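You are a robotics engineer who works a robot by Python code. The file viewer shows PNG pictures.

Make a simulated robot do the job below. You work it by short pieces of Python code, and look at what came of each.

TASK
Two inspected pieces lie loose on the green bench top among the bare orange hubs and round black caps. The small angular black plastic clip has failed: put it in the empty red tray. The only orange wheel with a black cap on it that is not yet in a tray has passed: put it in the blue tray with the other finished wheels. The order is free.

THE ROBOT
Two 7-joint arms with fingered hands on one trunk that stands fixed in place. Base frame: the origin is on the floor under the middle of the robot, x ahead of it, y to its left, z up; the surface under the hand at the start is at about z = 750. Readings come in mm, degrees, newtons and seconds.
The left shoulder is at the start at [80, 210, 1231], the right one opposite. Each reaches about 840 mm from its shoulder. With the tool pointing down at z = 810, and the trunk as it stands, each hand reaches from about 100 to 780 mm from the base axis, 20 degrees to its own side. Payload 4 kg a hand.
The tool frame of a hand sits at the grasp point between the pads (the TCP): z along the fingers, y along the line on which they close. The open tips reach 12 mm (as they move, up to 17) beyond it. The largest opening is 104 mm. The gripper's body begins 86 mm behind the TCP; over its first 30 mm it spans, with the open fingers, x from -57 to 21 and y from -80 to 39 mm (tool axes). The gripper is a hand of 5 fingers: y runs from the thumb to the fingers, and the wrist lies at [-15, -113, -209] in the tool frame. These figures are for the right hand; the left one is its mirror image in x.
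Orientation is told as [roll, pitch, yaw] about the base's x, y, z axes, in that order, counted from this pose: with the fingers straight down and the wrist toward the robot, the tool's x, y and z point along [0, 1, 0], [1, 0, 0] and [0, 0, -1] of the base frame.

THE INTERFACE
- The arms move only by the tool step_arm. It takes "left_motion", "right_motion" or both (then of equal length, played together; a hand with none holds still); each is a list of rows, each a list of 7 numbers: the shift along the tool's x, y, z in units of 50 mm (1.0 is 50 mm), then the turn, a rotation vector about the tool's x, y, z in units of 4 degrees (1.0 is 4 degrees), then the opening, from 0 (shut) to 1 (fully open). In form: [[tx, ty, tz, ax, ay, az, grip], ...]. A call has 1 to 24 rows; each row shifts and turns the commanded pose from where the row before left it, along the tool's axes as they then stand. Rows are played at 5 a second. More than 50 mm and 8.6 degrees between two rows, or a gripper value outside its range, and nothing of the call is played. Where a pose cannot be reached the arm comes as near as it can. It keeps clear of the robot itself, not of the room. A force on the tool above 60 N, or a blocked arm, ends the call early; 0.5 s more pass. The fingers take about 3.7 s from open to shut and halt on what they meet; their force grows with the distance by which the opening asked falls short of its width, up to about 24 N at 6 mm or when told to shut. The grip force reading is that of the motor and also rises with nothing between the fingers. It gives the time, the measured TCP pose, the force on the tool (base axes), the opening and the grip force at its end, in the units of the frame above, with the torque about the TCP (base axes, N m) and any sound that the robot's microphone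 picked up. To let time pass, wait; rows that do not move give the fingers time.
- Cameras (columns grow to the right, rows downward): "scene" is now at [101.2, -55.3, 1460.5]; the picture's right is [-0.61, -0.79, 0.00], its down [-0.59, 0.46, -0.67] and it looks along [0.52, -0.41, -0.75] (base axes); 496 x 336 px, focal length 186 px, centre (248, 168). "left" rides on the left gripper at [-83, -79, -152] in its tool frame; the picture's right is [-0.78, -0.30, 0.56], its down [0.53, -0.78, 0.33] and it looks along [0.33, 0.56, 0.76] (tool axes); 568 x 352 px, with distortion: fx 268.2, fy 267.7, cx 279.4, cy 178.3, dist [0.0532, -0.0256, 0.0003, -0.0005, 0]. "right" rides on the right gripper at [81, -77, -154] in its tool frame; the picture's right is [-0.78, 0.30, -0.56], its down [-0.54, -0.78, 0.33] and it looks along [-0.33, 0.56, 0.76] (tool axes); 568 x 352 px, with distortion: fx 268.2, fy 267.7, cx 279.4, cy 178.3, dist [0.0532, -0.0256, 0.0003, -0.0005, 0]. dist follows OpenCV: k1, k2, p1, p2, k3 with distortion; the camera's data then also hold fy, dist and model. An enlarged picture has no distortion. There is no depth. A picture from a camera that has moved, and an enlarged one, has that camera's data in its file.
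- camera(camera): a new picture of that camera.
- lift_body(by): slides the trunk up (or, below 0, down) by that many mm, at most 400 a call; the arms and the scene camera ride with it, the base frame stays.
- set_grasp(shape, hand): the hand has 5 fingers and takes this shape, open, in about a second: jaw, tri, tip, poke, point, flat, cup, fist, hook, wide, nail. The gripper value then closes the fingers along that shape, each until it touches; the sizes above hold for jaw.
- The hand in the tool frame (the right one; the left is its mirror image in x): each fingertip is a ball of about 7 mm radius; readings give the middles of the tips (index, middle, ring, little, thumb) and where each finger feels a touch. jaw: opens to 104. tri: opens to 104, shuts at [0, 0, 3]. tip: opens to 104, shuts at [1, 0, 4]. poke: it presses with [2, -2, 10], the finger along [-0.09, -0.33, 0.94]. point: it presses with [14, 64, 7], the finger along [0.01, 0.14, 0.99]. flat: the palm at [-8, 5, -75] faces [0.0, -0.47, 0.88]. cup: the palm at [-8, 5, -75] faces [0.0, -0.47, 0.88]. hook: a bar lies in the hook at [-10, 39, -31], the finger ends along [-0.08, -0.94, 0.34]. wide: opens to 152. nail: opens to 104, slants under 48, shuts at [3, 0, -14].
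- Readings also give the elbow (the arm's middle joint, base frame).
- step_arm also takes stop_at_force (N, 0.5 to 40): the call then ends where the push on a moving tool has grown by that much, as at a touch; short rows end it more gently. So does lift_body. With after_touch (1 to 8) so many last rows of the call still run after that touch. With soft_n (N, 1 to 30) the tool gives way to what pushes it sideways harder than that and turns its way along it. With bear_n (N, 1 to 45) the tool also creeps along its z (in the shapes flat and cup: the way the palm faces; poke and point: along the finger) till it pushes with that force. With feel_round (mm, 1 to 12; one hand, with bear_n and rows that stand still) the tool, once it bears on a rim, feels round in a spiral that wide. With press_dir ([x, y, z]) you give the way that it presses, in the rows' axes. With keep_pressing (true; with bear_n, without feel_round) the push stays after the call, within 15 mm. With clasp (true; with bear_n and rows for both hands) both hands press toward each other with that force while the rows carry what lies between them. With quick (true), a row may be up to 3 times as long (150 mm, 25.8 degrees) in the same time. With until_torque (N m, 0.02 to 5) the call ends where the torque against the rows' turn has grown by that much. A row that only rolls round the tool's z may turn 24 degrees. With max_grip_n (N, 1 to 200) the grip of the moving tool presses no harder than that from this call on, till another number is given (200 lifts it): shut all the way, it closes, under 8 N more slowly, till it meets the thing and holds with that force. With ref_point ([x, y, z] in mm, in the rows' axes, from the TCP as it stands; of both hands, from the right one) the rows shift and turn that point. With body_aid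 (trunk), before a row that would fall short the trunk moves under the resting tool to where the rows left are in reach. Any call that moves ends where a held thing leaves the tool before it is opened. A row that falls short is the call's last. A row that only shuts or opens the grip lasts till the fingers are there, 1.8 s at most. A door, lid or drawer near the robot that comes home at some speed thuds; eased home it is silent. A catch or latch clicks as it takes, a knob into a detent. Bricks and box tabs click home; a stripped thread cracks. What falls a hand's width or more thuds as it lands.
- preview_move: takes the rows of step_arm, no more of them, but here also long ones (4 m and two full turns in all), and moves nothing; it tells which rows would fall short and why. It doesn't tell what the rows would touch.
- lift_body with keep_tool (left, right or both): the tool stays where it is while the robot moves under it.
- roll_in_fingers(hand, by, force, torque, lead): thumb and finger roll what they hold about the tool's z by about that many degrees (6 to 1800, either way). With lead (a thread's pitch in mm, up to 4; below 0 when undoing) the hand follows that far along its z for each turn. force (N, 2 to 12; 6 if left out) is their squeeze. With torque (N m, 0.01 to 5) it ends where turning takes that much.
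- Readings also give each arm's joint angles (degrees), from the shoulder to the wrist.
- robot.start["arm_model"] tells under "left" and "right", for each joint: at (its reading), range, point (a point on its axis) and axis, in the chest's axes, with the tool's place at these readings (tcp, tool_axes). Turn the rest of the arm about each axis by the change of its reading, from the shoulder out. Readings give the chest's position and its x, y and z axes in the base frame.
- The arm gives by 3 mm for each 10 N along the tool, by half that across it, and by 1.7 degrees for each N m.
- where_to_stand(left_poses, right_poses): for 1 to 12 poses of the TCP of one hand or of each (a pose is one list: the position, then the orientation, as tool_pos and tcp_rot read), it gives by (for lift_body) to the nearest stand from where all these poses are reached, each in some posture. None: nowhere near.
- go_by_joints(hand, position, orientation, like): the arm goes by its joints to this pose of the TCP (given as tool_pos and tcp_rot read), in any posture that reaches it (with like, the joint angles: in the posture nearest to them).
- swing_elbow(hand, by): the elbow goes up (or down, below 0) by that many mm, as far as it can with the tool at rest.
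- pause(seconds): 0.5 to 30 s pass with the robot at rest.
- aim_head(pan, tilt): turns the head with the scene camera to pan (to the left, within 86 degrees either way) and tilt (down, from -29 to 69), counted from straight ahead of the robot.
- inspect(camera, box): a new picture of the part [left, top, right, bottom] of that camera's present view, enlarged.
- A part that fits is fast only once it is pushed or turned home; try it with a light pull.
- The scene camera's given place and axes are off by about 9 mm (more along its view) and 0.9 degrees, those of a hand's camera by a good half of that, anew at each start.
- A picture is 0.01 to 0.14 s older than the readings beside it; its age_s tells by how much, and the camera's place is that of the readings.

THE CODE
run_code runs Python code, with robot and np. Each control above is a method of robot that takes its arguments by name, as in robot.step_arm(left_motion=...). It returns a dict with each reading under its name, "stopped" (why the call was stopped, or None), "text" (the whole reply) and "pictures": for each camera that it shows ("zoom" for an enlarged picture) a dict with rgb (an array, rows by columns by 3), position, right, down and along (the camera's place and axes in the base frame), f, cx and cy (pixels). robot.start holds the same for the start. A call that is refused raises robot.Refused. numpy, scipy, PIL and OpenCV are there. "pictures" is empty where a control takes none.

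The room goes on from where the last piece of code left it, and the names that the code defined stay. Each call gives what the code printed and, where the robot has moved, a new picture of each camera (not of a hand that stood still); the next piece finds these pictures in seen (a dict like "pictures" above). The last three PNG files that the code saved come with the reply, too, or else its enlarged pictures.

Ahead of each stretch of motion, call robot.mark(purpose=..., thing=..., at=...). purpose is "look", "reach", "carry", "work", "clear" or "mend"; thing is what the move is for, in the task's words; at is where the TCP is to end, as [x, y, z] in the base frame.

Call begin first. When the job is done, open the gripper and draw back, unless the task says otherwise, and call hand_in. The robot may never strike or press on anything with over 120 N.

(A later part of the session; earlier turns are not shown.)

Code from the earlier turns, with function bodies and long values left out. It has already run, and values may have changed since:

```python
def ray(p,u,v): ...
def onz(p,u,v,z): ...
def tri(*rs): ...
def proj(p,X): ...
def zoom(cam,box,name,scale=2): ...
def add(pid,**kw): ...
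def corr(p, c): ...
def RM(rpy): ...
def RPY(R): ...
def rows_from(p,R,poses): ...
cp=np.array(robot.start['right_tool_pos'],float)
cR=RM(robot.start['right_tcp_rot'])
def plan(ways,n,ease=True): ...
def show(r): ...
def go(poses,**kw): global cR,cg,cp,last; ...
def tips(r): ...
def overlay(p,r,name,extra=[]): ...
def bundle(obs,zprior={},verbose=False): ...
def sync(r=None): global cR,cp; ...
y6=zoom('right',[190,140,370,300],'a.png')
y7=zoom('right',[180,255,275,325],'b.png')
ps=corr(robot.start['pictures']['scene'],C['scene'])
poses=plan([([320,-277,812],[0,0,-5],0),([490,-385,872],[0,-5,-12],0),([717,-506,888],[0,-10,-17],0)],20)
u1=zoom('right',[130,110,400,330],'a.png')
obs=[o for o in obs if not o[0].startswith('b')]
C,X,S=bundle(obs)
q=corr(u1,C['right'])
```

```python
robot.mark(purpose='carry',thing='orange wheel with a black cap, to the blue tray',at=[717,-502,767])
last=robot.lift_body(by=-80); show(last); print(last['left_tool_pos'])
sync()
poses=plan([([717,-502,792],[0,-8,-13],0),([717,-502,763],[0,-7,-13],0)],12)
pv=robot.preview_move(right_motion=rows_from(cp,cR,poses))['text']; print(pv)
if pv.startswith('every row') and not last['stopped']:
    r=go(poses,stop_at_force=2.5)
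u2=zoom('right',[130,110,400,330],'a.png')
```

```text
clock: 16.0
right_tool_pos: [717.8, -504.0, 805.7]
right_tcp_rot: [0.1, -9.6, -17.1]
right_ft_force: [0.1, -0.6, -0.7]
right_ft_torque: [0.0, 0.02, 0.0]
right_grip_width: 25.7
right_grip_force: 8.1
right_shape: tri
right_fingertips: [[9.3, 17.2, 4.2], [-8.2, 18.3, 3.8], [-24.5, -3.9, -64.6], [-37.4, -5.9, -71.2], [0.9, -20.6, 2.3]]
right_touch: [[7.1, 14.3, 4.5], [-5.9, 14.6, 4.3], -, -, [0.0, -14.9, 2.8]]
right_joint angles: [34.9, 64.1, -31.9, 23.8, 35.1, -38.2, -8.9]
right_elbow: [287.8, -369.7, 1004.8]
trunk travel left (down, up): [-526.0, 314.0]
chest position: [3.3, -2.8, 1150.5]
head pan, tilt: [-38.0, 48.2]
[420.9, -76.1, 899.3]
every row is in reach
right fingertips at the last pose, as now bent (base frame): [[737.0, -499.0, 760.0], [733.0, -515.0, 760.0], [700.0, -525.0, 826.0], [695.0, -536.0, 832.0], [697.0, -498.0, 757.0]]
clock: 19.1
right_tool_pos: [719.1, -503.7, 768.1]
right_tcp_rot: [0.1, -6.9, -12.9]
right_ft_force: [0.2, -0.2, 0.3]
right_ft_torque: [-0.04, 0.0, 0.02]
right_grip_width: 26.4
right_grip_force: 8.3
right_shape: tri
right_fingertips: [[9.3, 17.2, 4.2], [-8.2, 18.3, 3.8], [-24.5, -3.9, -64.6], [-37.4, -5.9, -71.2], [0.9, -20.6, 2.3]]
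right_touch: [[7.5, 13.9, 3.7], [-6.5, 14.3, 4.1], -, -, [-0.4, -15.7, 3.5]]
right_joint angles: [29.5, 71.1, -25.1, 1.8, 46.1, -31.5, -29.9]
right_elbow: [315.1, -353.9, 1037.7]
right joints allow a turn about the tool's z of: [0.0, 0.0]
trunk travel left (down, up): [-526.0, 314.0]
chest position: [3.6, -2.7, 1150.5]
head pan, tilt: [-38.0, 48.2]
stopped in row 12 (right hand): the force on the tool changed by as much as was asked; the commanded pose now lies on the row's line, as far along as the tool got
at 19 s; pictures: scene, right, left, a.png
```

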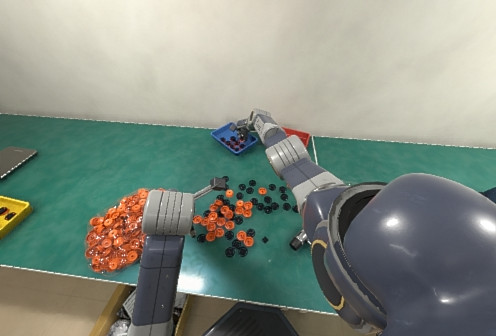

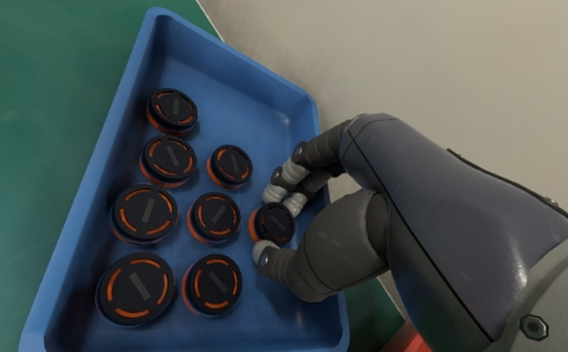

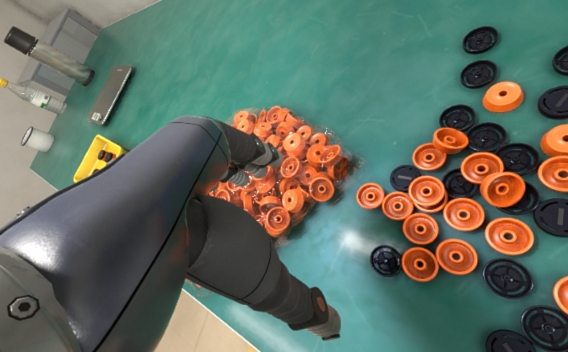

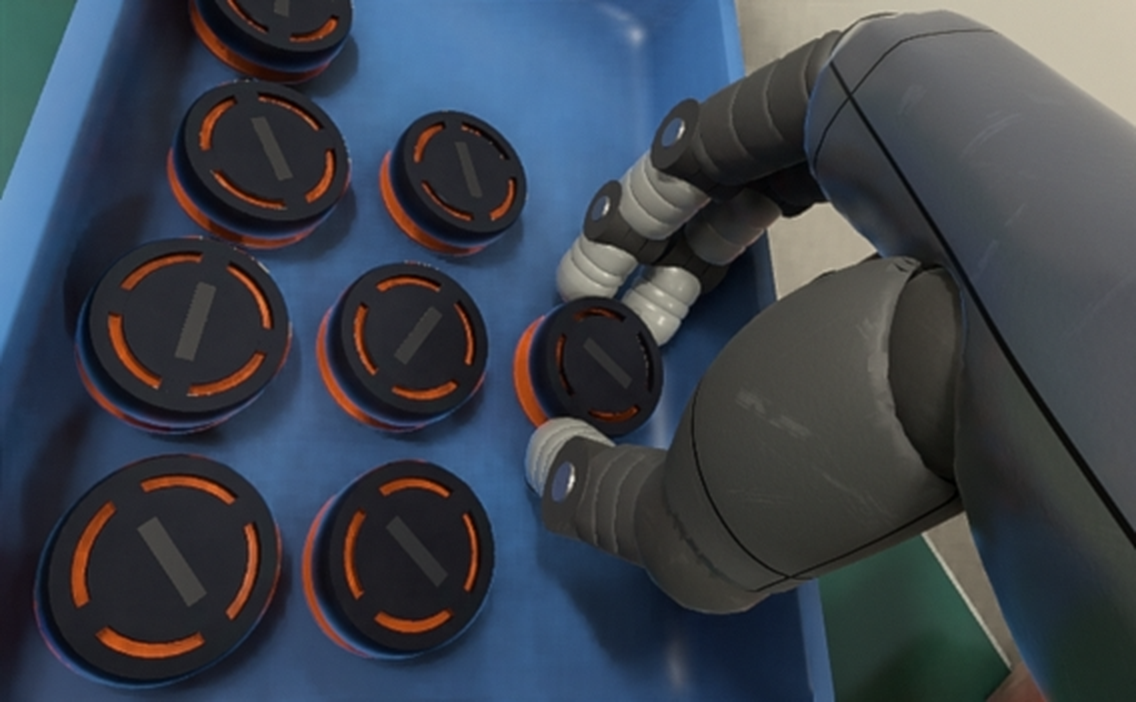

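```python
sync()
robot.mark(purpose='clear',thing='orange wheel with a black cap, in the blue tray',at=[680,-482,845])
r=go([(cp,cR,0.36)])
print('-----')
poses=plan([([717,-502,800],[0,-7,-13],0.36),([680,-482,845],[0,-6,-12],0.36)],7)
r=go(poses)
u3=zoom('right',[40,60,400,330],'a.png')
```

```text
clock: 20.5
right_tool_pos: [719.2, -503.9, 768.6]
right_tcp_rot: [0.1, -6.9, -12.9]
right_ft_force: [0.0, 0.3, 0.4]
right_mean force: [0.21, 0.08, 0.72]
right_ft_torque: [0.01, 0.01, 0.05]
right_grip_width: 36.2
right_grip_force: 0.1
right_shape: tri
right_fingertips: [[8.5, 23.7, 3.6], [-8.5, 24.5, 3.9], [-24.5, -3.9, -64.6], [-37.4, -5.9, -71.2], [0.1, -27.2, 2.0]]
right_touch: [-, -, -, -, [4.2, -30.4, 10.8]]
right_joint angles: [29.5, 71.1, -25.2, 1.9, 46.1, -31.5, -29.9]
right_elbow: [315.1, -353.9, 1037.7]
right joints allow a turn about the tool's z of: [0.0, 0.0]
trunk travel left (down, up): [-526.0, 314.0]
chest position: [3.5, -2.7, 1150.5]
head pan, tilt: [-38.0, 48.2]
-----
clock: 23.0
right_tool_pos: [679.4, -480.5, 844.1]
right_tcp_rot: [-0.1, -6.2, -11.9]
right_ft_force: [0.4, -0.3, 0.5]
right_ft_torque: [-0.02, 0.01, 0.0]
right_grip_width: 36.0
right_grip_force: 0.0
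right_shape: tri
right_fingertips: [[8.2, 25.9, 4.1], [-8.2, 25.6, 4.3], [-24.8, -6.2, -54.8], [-36.5, -7.5, -60.3], [-0.3, -25.9, 2.9]]
right_joint angles: [41.1, 58.7, -32.5, 45.2, 32.9, -55.4, -7.9]
right_elbow: [259.7, -380.0, 980.7]
right joints allow a turn about the tool's z of: [80.0, -40.0]
trunk travel left (down, up): [-526.0, 314.0]
chest position: [3.6, -2.8, 1150.5]
head pan, tilt: [-38.0, 48.2]
at 23 s; pictures: scene, right, a.png
```

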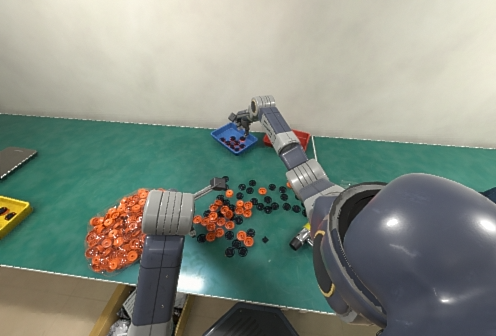

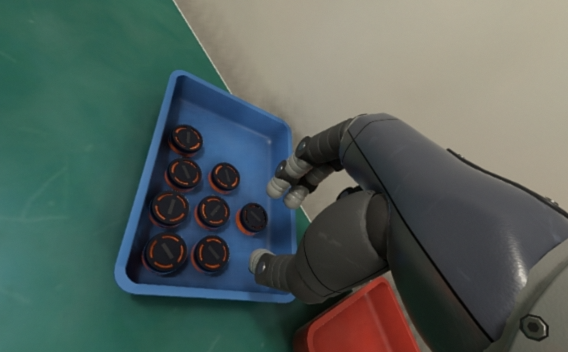

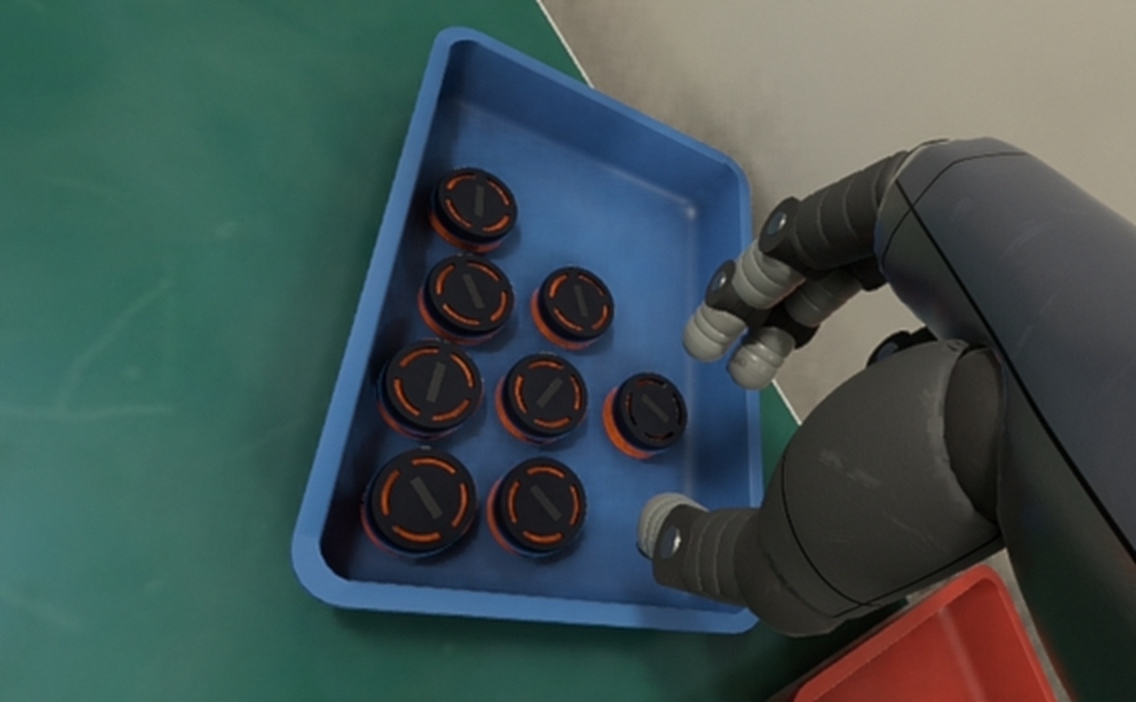

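```python
q=corr(y7,C['right'])
P=np.array([onz(q,u/2,v/2,755.3) for u,v in [(488,182),(745,258),(671,575),(400,506)]]); print(P,P.mean(0))
print([round(np.degrees(np.arctan2(*(P[a]-P[b])[[1,0]])),1) for a,b in[(0,3),(1,2),(0,1),(3,2)]])
clip=P.mean(0)
robot.mark(purpose='reach',thing='small angular black plastic clip',at=[float(clip[0]),float(clip[1])-3,748])
last=robot.set_grasp(shape='nail',hand='right'); show(last)
sync()
poses=plan([([400,-330,835],[0,-2,-1],0.42),([clip[0],clip[1]-3,785],[0,0,3],0.27)],18)
pv=robot.preview_move(right_motion=rows_from(cp,cR,poses))['text']; print(pv)
if pv.startswith('every row'):
    r=go(poses)
    v1=zoom('right',[190,140,370,300],'a.png'); overlay(v1,last,'a.png',list(P))
```

```text
[[ 276.9 -250.   755.3]
 [ 278.  -267.2  755.3]
 [ 260.4 -268.2  755.3]
 [ 259.6 -251.2  755.3]] [ 268.7 -259.1  755.3]
[np.float64(3.8), np.float64(3.1), np.float64(93.5), np.float64(92.8)]
clock: 23.9
right_tool_pos: [678.9, -480.9, 844.5]
right_tcp_rot: [-0.1, -6.2, -11.9]
right_ft_force: [0.5, -0.4, -0.2]
right_ft_torque: [0.02, -0.01, -0.01]
right_grip_width: 92.2
right_grip_force: 0.0
right_shape: nail
right_fingertips: [[0.9, 57.4, 3.0], [-8.9, -4.8, -46.1], [-24.8, -6.2, -54.8], [-36.5, -7.5, -60.3], [-0.2, -57.7, 2.4]]
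right_joint angles: [41.2, 58.7, -32.5, 45.3, 32.9, -55.5, -7.9]
right_elbow: [258.1, -380.7, 980.1]
trunk travel left (down, up): [-526.0, 314.0]
chest position: [3.4, -2.9, 1150.5]
head pan, tilt: [-38.0, 48.2]
every row is in reach
right fingertips at the last pose, as now bent (base frame): [[327.0, -259.0, 782.0], [265.0, -271.0, 832.0], [263.0, -287.0, 840.0], [262.0, -298.0, 847.0], [210.0, -265.0, 783.0]]
clock: 29.2
right_tool_pos: [269.9, -261.4, 785.3]
right_tcp_rot: [-0.2, -0.3, 2.8]
right_ft_force: [-0.2, -0.2, -0.2]
right_ft_torque: [0.01, 0.01, 0.03]
right_grip_width: 28.3
right_grip_force: 0.0
right_shape: nail
right_fingertips: [[1.4, 21.6, -13.8], [-8.8, -4.9, -47.5], [-24.8, -6.2, -54.8], [-36.2, -7.7, -61.9], [2.3, -22.3, -14.6]]
right_joint angles: [74.4, -37.6, -18.2, 135.9, 22.2, -82.5, -63.9]
right_elbow: [20.9, -21.5, 926.2]
right joints allow a turn about the tool's z of: [40.0, -50.0]
trunk travel left (down, up): [-526.0, 314.0]
chest position: [2.7, -1.3, 1149.5]
head pan, tilt: [-38.0, 48.2]
at 29 s; pictures: scene, right, a.png
```

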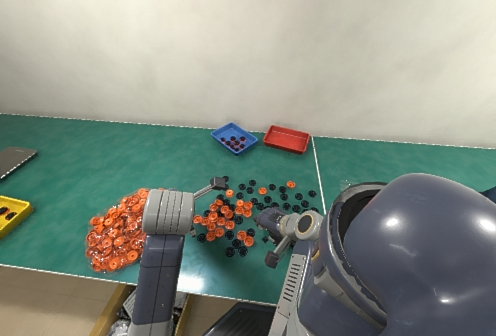

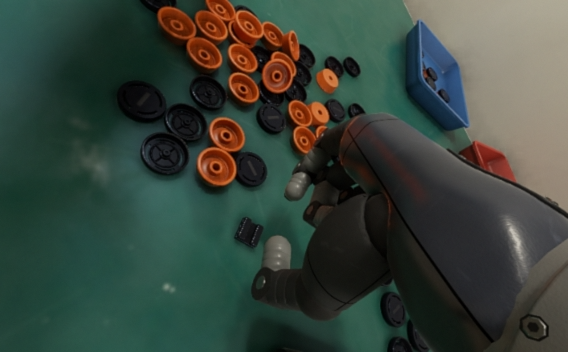

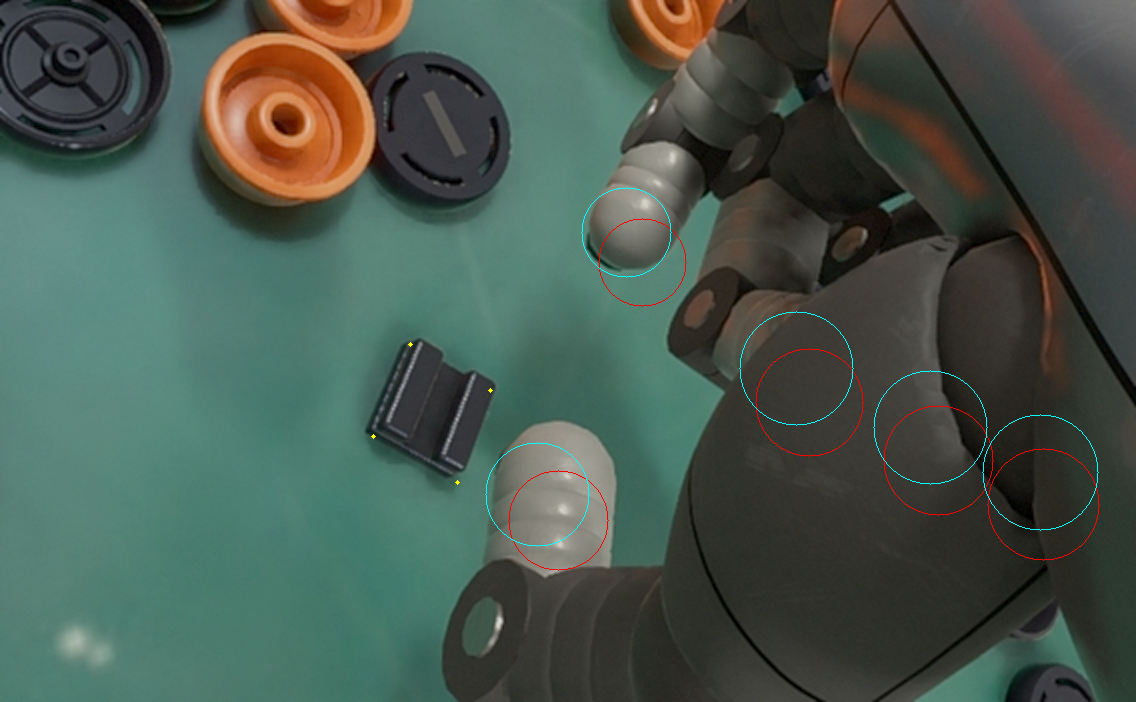

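```python
v2=zoom('right',[220,165,330,275],'a.png'); overlay(v2,last,'a.png',list(P)); r3=last
```

```text
at 29 s; pictures: a.png
```

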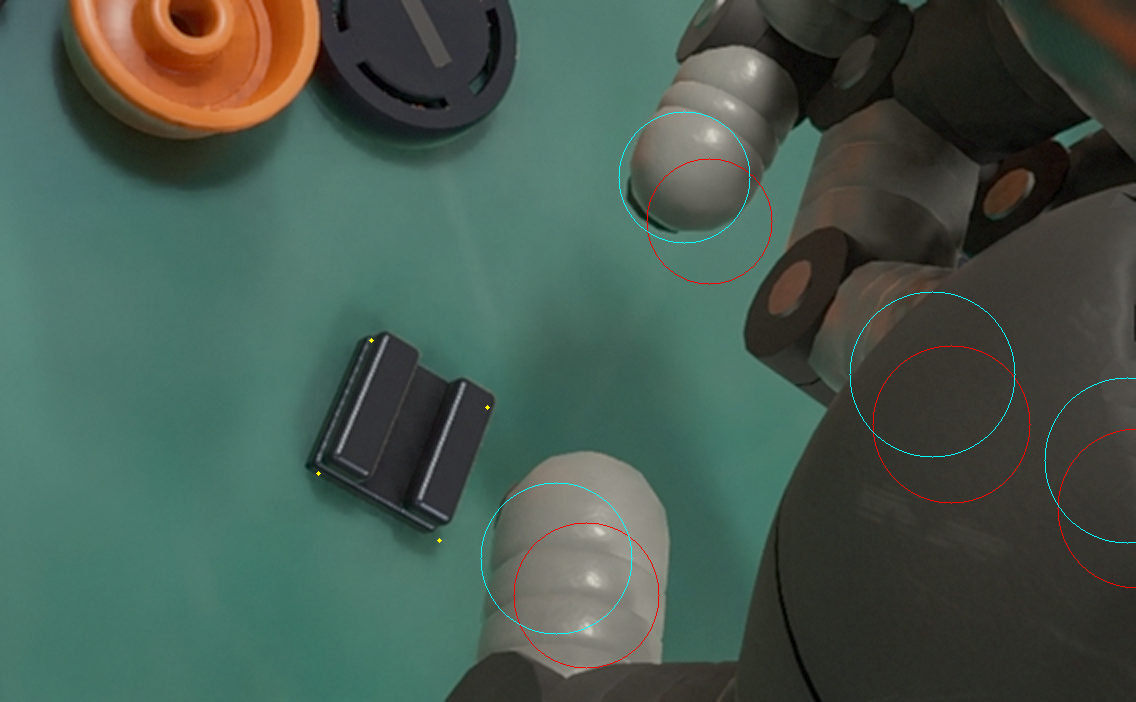

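```python
q2=corr(v2,C['right'])
A=[(488,182),(745,258),(671,575),(400,506)];B=[(382,329),(497,396),(450,526),(329,456)]
PP=[tri(ray(q,a[0]/2,a[1]/2),ray(q2,b[0]/2,b[1]/2)) for a,b in zip(A,B)]; print(PP)
print(np.mean([p[0] for p in PP],0))
for z in (755.5,757,759): print(z,np.mean([onz(q2,b[0]/2,b[1]/2,z) for b in B],0))
T3=tips(r3); print(T3[0],T3[4],(T3[0]+T3[4])/2)
a=onz(q2,690/2,171/2,T3[0][2]); b=onz(q2,582/2,538/2,T3[4][2]); print(a,b,(a+b)/2)
```

```text
[(array([ 275.8, -248.1,  761.6]), [0.3, 0.3]), (array([ 276.9, -264.8,  761.2]), [0.3, 0.3]), (array([ 259.9, -265.4,  761.8]), [0.3, 0.3]), (array([ 259. , -248.6,  762.9]), [0.2, 0.2])]
[ 267.9 -256.7  761.9]
755.5 [ 270.8 -259.5  755.5]
757 [ 270.1 -258.9  757. ]
759 [ 269.2 -258.1  759. ]
[ 291.3 -258.9  799.2] [ 247.4 -260.1  799.8] [ 269.4 -259.5  799.5]
[ 292.4 -259.2  799.2] [ 250.5 -261.9  799.8] [ 271.4 -260.5  799.5]
at 29 s; pictures: none, as the robot has not moved
```

```python
sync()
tg=cp+[-0.8,1.5,0]
robot.mark(purpose='reach',thing='small angular black plastic clip',at=[float(tg[0]),float(tg[1]),744])
e=RPY(cR)
poses=plan([([tg[0],tg[1],765],e,0.27),([tg[0],tg[1],747.5],e,0.27)],7)
r=go(poses,stop_at_force=3)
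v3=zoom('right',[220,150,350,280],'a.png'); overlay(v3,last,'a.png')
```

```text
clock: 31.2
right_tool_pos: [267.9, -259.0, 749.2]
right_tcp_rot: [-0.1, -0.2, 2.8]
right_ft_force: [-0.5, 0.9, -0.1]
right_ft_torque: [0.03, 0.0, 0.01]
right_grip_width: 28.3
right_grip_force: 0.0
right_shape: nail
right_fingertips: [[1.4, 21.6, -13.8], [-8.8, -4.9, -47.5], [-24.8, -6.2, -54.8], [-36.2, -7.7, -61.9], [2.3, -22.3, -14.6]]
right_joint angles: [74.8, -40.2, -15.6, 129.8, 24.5, -76.1, -69.9]
right_elbow: [19.5, -10.3, 934.1]
right joints allow a turn about the tool's z of: [30.0, -60.0]
trunk travel left (down, up): [-526.0, 314.0]
chest position: [2.7, -1.2, 1149.4]
head pan, tilt: [-38.0, 48.2]
at 31 s; pictures: scene, right, a.png
```

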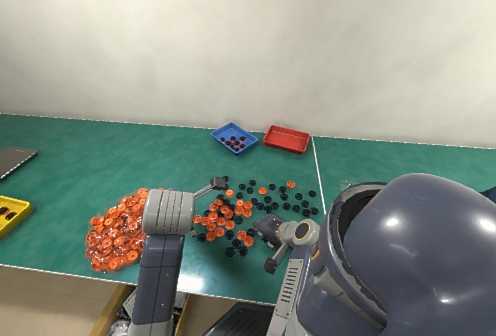

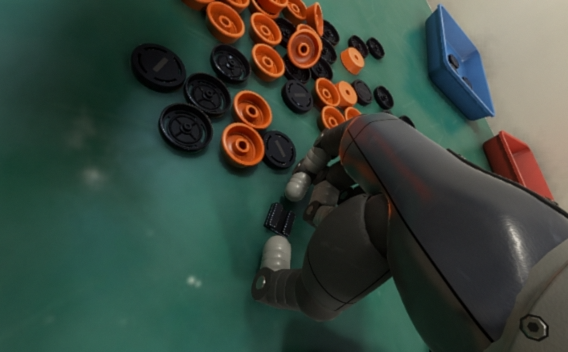

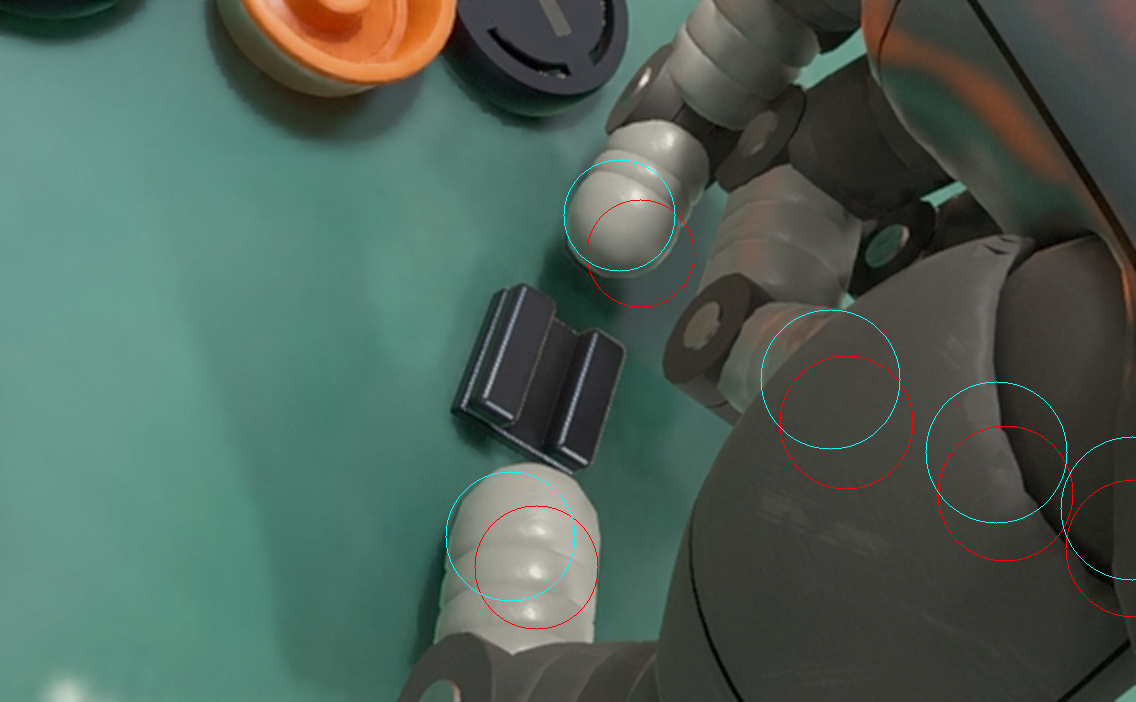

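```python
sync()
robot.mark(purpose='reach',thing='small angular black plastic clip',at=[268.5,-259.5,743])
r=go([(cp,cR,0.27)]*4,bear_n=3,max_grip_n=5)
print('-----')
if r['right_ft_force'][2]>1.5:
    r=go([(cp,cR,0.0)]*3,bear_n=3,max_grip_n=5)
v4=zoom('right',[220,150,350,280],'a.png')
```

```text
clock: 32.4
right_tool_pos: [268.3, -259.9, 741.7]
right_tcp_rot: [-0.2, -0.2, 2.8]
right_ft_force: [-0.2, -0.5, 1.0]
right_mean force: [0.29, 0.28, 0.24]
right_ft_torque: [0.03, 0.01, -0.02]
right_grip_width: 28.3
right_grip_force: 0.0
right_shape: nail
right_fingertips: [[1.4, 21.6, -13.8], [-8.8, -4.9, -47.5], [-24.8, -6.2, -54.8], [-36.2, -7.7, -61.9], [2.3, -22.3, -14.6]]
right_touch: [[4.8, 16.8, -7.3], -, -, -, -]
right_joint angles: [74.6, -40.2, -15.3, 129.0, 24.8, -75.2, -70.4]
right_elbow: [18.1, -8.7, 934.3]
right joints allow a turn about the tool's z of: [30.0, -60.0]
trunk travel left (down, up): [-526.0, 314.0]
chest position: [2.7, -1.3, 1149.4]
head pan, tilt: [-38.0, 48.2]
-----
at 32 s; pictures: scene, right, a.png
```

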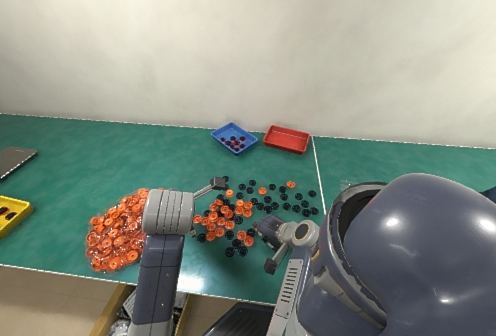

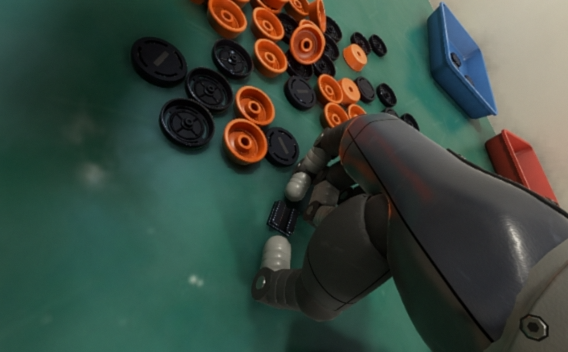

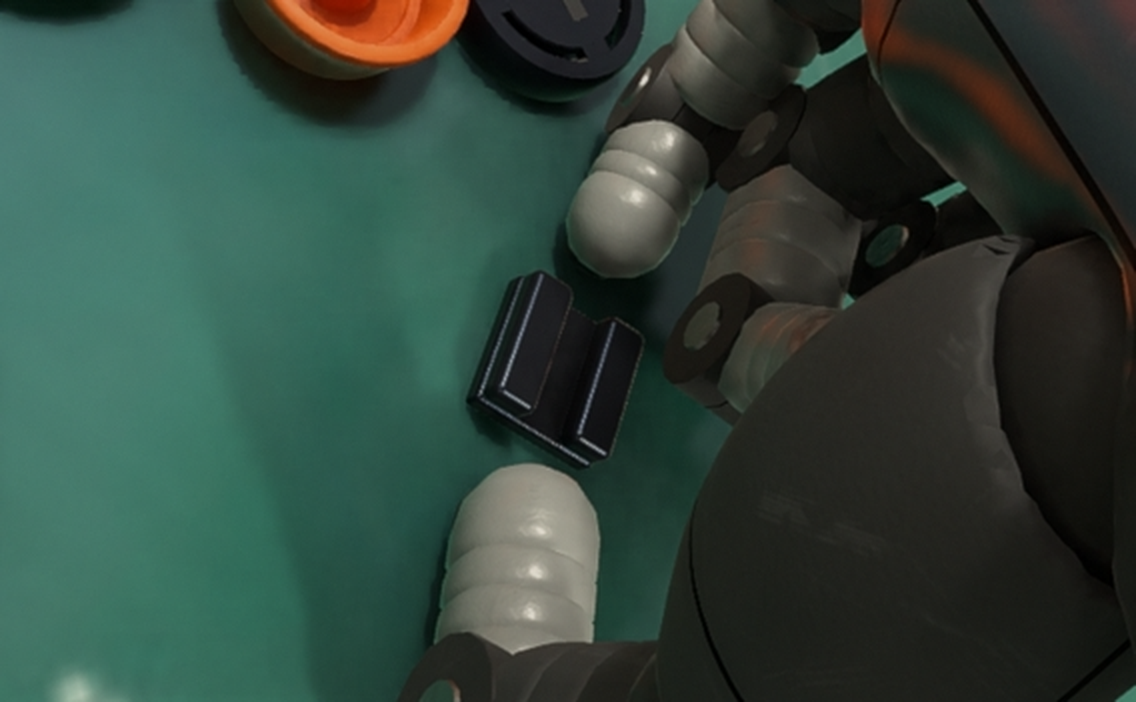

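```python
sync()
r=go([(cp,cR,0.0)]*3,bear_n=3,max_grip_n=5)
v4=zoom('right',[220,150,350,280],'a.png')
s4=zoom('scene',[255,115,320,160],'b.png')
```

```text
clock: 34.3
right_tool_pos: [267.8, -259.7, 741.8]
right_tcp_rot: [-0.2, -0.2, 2.8]
right_ft_force: [-0.1, -1.1, 2.1]
right_mean force: [-0.49, 0.17, 3.4]
right_ft_torque: [0.03, 0.05, 0.04]
right_grip_width: 13.4
right_grip_force: 5.4
right_shape: nail
right_fingertips: [[2.8, 12.7, -13.7], [-9.1, -3.5, -54.5], [-25.0, -7.0, -63.8], [-36.2, -6.8, -68.2], [3.1, -14.5, -15.1]]
right_touch: [[1.1, 8.9, -9.3], -, -, -, [1.0, -9.7, -10.4]]
right_joint angles: [74.6, -40.3, -15.2, 129.0, 24.9, -75.2, -70.5]
right_elbow: [20.1, -9.2, 932.8]
right joints allow a turn about the tool's z of: [30.0, -60.0]
trunk travel left (down, up): [-526.0, 314.0]
chest position: [2.4, -1.0, 1149.4]
head pan, tilt: [-38.0, 48.2]
at 34 s; pictures: scene, right, a.png, b.png
```

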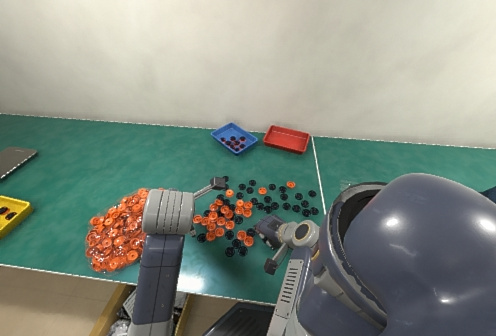

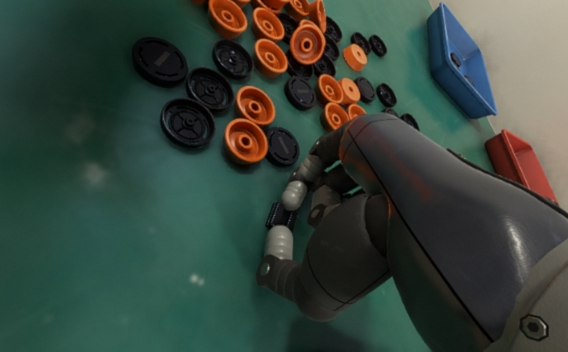

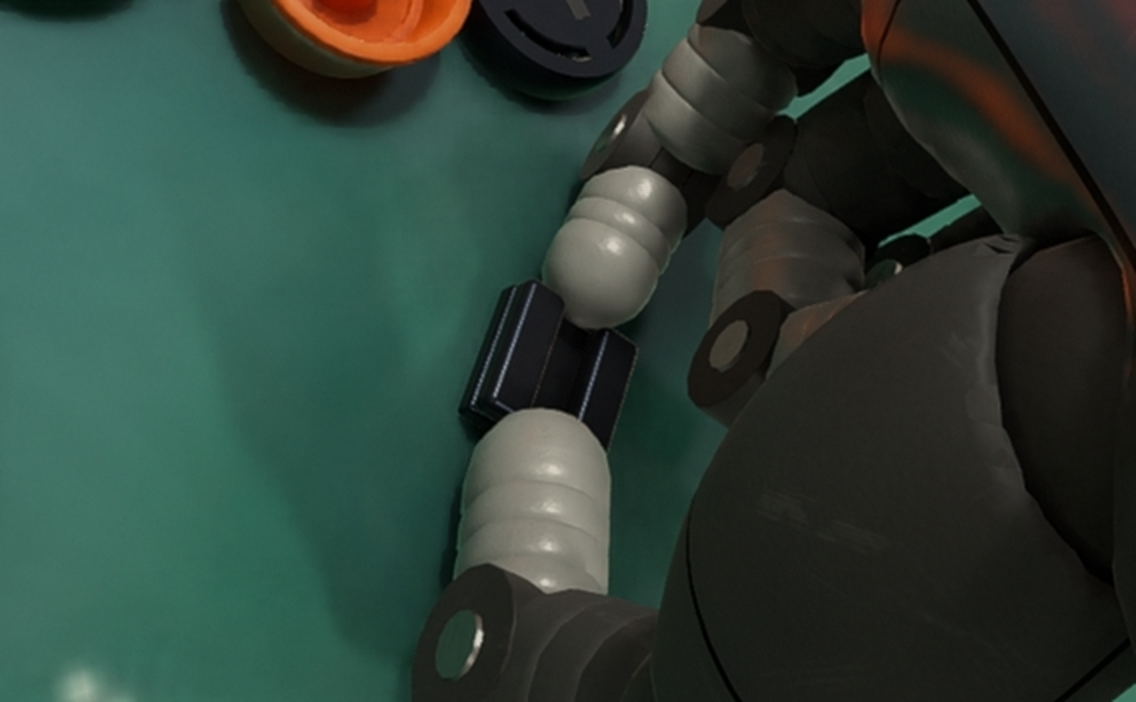

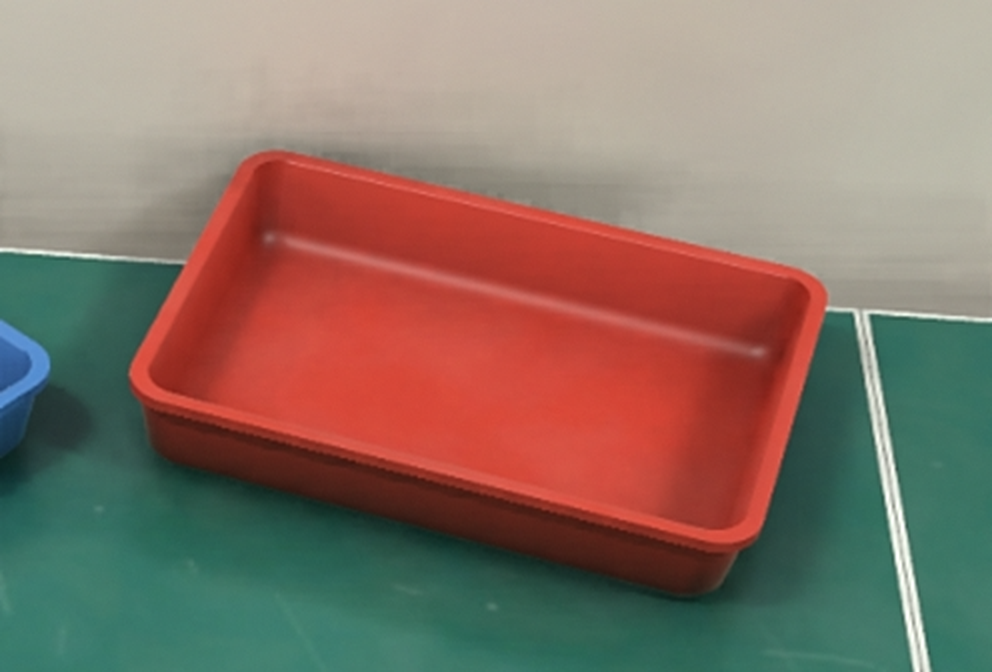

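```python
qs=corr(s4,C['scene'])
RC=np.array([onz(qs,u/2,v/2,787) for u,v in [(255,155),(820,278),(748,541),(134,393)]]); print(RC,RC.mean(0))
print('by hand camera',onz(corr(u3,C['right']),990/2,568/2,787),onz(corr(u1,C['right']),818/2,622/2,787))
rc=RC.mean(0)
sync()
robot.mark(purpose='carry',thing='small angular black plastic clip, to the red tray',at=[float(rc[0]),float(rc[1]),746])
p0,Q0=cp.copy(),cR.copy()
lift=[(p0+[0,0,8*i],Q0,0.0) for i in (1,2,3)]
cp=p0+[0,0,24]
arc=plan([([p0[0]+18,p0[1]-22,810],[0,0,0],0),([430,-480,850],[0,-1,-22],0),([rc[0],rc[1],818],[0,-3,-40],0)],21)
cp=p0
poses=lift+arc
pv=robot.preview_move(right_motion=rows_from(cp,cR,poses))['text']; print(pv)
pv2=robot.preview_move(right_motion=rows_from(cp,cR,poses[1:]+[([rc[0],rc[1],742],poses[-1][1],0)]))['text']; print(pv2)
if pv.startswith('every row') and pv2.startswith('every row') and np.linalg.norm(rc[:2]-[572,-672])<15:
    r=go(poses)
    w1=zoom('right',[60,60,420,350],'a.png')
```

```text
[[ 688.4 -670.4  787. ]
 [ 520.8 -772.   787. ]
 [ 451.  -654.4  787. ]
 [ 618.5 -552.9  787. ]] [ 569.7 -662.4  787. ]
by hand camera [ 691.3 -672.5  787. ] [ 690.5 -671.7  787. ]
every row is in reach
right fingertips at the last pose, as now bent (base frame): [[581.0, -667.0, 832.0], [560.0, -665.0, 872.0], [546.0, -674.0, 880.0], [539.0, -683.0, 885.0], [560.0, -649.0, 832.0]]
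every row is in reach
right fingertips at the last pose, as now bent (base frame): [[581.0, -668.0, 756.0], [560.0, -665.0, 796.0], [546.0, -675.0, 804.0], [539.0, -683.0, 809.0], [560.0, -650.0, 756.0]]
clock: 39.7
right_tool_pos: [570.0, -662.6, 816.1]
right_tcp_rot: [-0.3, -2.9, -40.0]
right_ft_force: [1.2, -0.1, 1.3]
right_ft_torque: [0.01, -0.01, 0.02]
right_grip_width: 12.7
right_grip_force: 4.8
right_shape: nail
right_fingertips: [[2.8, 12.7, -13.7], [-10.1, -2.7, -57.0], [-25.1, -5.4, -64.5], [-35.9, -6.9, -69.1], [1.9, -14.6, -15.1]]
right_touch: [[0.4, 7.5, -10.2], -, -, -, [0.9, -8.3, -10.4]]
right_joint angles: [53.4, 59.8, -27.2, 37.2, 20.9, -53.7, 3.3]
right_elbow: [223.3, -415.2, 984.5]
right joints allow a turn about the tool's z of: [50.0, -30.0]
trunk travel left (down, up): [-526.0, 314.0]
chest position: [3.0, -2.6, 1150.1]
head pan, tilt: [-38.0, 48.2]
at 40 s; pictures: scene, right, a.png
```

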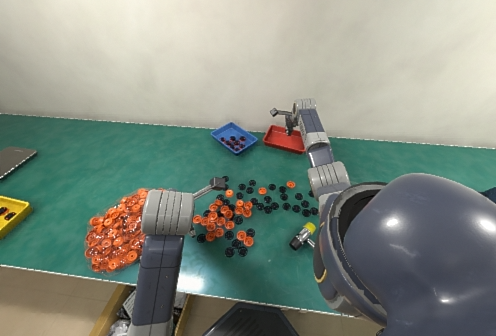

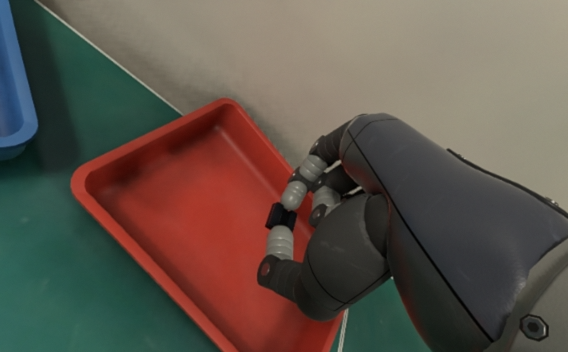

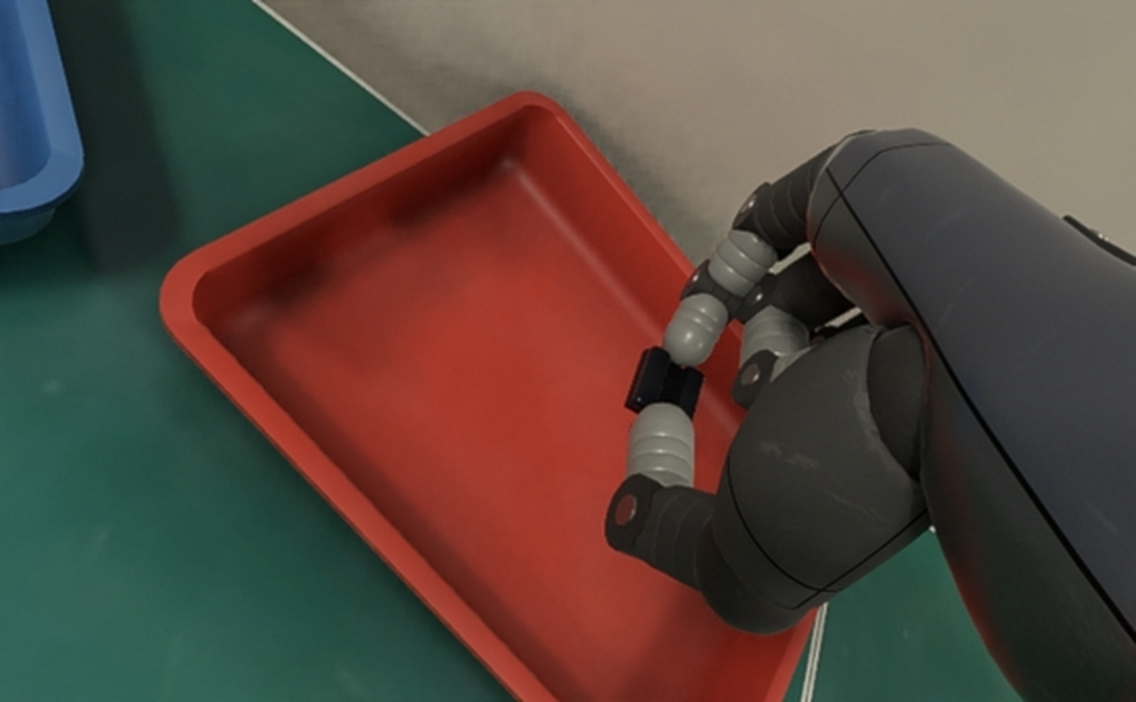

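```python
q=corr(w1,C['right']); print([onz(q,u/2,v/2,787) for u,v in [(530,93),(160,298)]])
sync()
robot.mark(purpose='carry',thing='small angular black plastic clip, to the red tray',at=[572,-665,746])
e=RPY(cR)
poses=plan([([572,-665,775],e,0),([572,-665,741],e,0)],14)
r=go(poses,stop_at_force=2.5)
w2=zoom('right',[200,140,370,290],'a.png')
```

```text
[array([ 688. , -671.9,  787. ]), array([ 619.3, -558.9,  787. ])]
clock: 43.5
right_tool_pos: [573.3, -663.8, 746.3]
right_tcp_rot: [-0.3, -2.9, -40.0]
right_ft_force: [0.2, -1.6, 1.8]
right_ft_torque: [-0.03, 0.0, 0.0]
right_grip_width: 13.1
right_grip_force: 5.0
right_shape: nail
right_fingertips: [[2.7, 13.0, -13.4], [-10.1, -2.7, -57.0], [-25.1, -5.4, -64.5], [-35.9, -6.9, -69.1], [1.9, -14.6, -15.1]]
right_touch: [[-0.2, 8.9, -9.7], -, -, -, [0.5, -8.6, -11.1]]
right_joint angles: [50.2, 59.4, -25.9, 23.6, 21.9, -40.9, 0.2]
right_elbow: [228.7, -408.9, 981.3]
right joints allow a turn about the tool's z of: [40.0, -20.0]
trunk travel left (down, up): [-525.0, 315.0]
chest position: [3.2, -2.6, 1150.0]
head pan, tilt: [-38.0, 48.2]
stopped in row 14 (right hand): the force on the tool changed by as much as was asked; the commanded pose now lies on the row's line, as far along as the tool got
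at 44 s; pictures: scene, right, a.png
```

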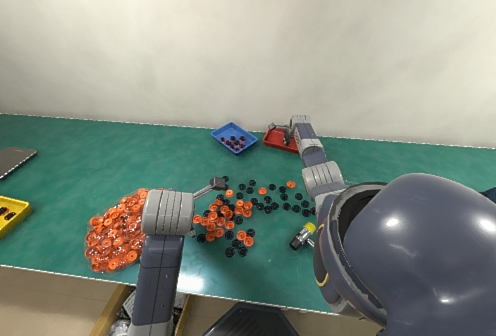

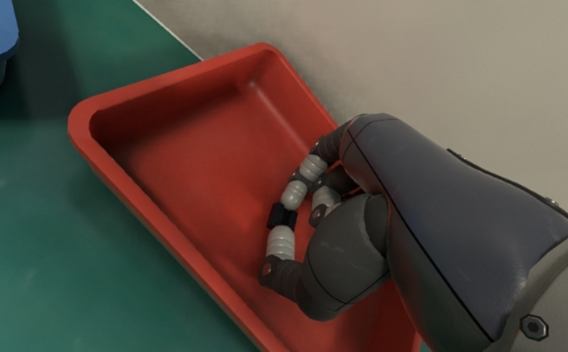

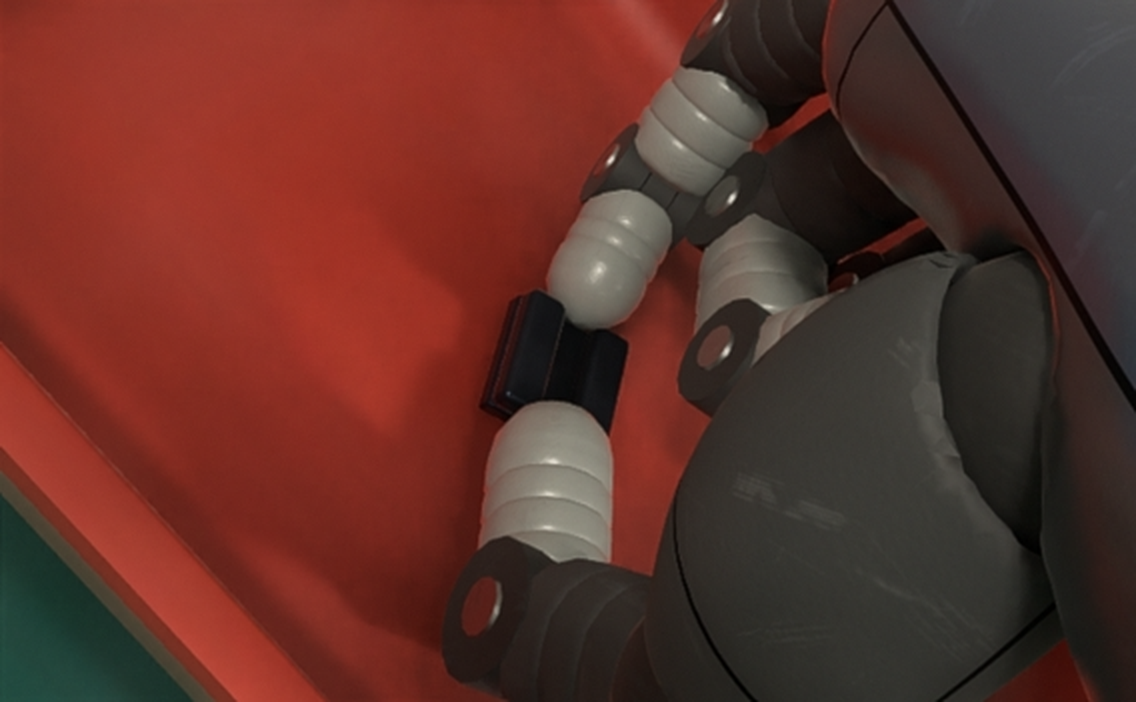

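```python
sync()
robot.mark(purpose='clear',thing='small angular black plastic clip, in the red tray',at=[490,-615,890])
e=RPY(cR)
r=go([(cp+[0,0,1],cR,0.2),(cp+[0,0,1],cR,0.26)])
print('-----')
poses=plan([([572,-663,800],e,0.28),([490,-615,890],e,1.0)],13)
r=go(poses)
f1=zoom('scene',[205,115,320,165],'a.png')
f2=zoom('scene',[180,165,330,275],'b.png')
f3=zoom('right',[0,0,420,300],'c.png')
```

```text
clock: 45.6
right_tool_pos: [571.9, -664.3, 750.7]
right_tcp_rot: [-0.3, -2.9, -40.1]
right_ft_force: [-0.4, -0.2, -0.3]
right_ft_torque: [0.01, 0.02, 0.03]
right_grip_width: 26.2
right_grip_force: 0.0
right_shape: nail
right_fingertips: [[1.8, 19.6, -12.9], [-9.5, -3.4, -47.6], [-24.8, -6.7, -55.9], [-36.2, -7.2, -62.4], [2.5, -21.5, -15.3]]
right_joint angles: [50.6, 58.9, -26.1, 25.1, 21.5, -41.8, 0.6]
right_elbow: [232.4, -405.6, 980.6]
right joints allow a turn about the tool's z of: [40.0, -20.0]
trunk travel left (down, up): [-525.0, 315.0]
chest position: [3.1, -2.6, 1150.1]
head pan, tilt: [-38.0, 48.2]
-----
clock: 48.7
right_tool_pos: [488.6, -613.9, 892.0]
right_tcp_rot: [-0.4, -3.0, -40.0]
right_ft_force: [0.0, 0.1, -0.8]
right_ft_torque: [0.01, 0.01, 0.0]
right_grip_width: 96.3
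right_grip_force: 0.0
right_shape: nail
right_fingertips: [[0.0, 56.1, 3.9], [-9.5, -3.4, -47.6], [-25.0, -7.9, -55.3], [-36.2, -7.2, -62.4], [0.1, -59.5, 1.5]]
right_joint angles: [63.9, 48.9, -26.9, 74.6, 18.6, -78.3, 5.0]
right_elbow: [166.4, -403.8, 939.5]
right joints allow a turn about the tool's z of: [110.0, -90.0]
trunk travel left (down, up): [-525.0, 315.0]
chest position: [2.2, -2.3, 1148.8]
head pan, tilt: [-38.0, 48.2]
at 51 s; pictures: scene, right, a.png, b.png, c.png
```

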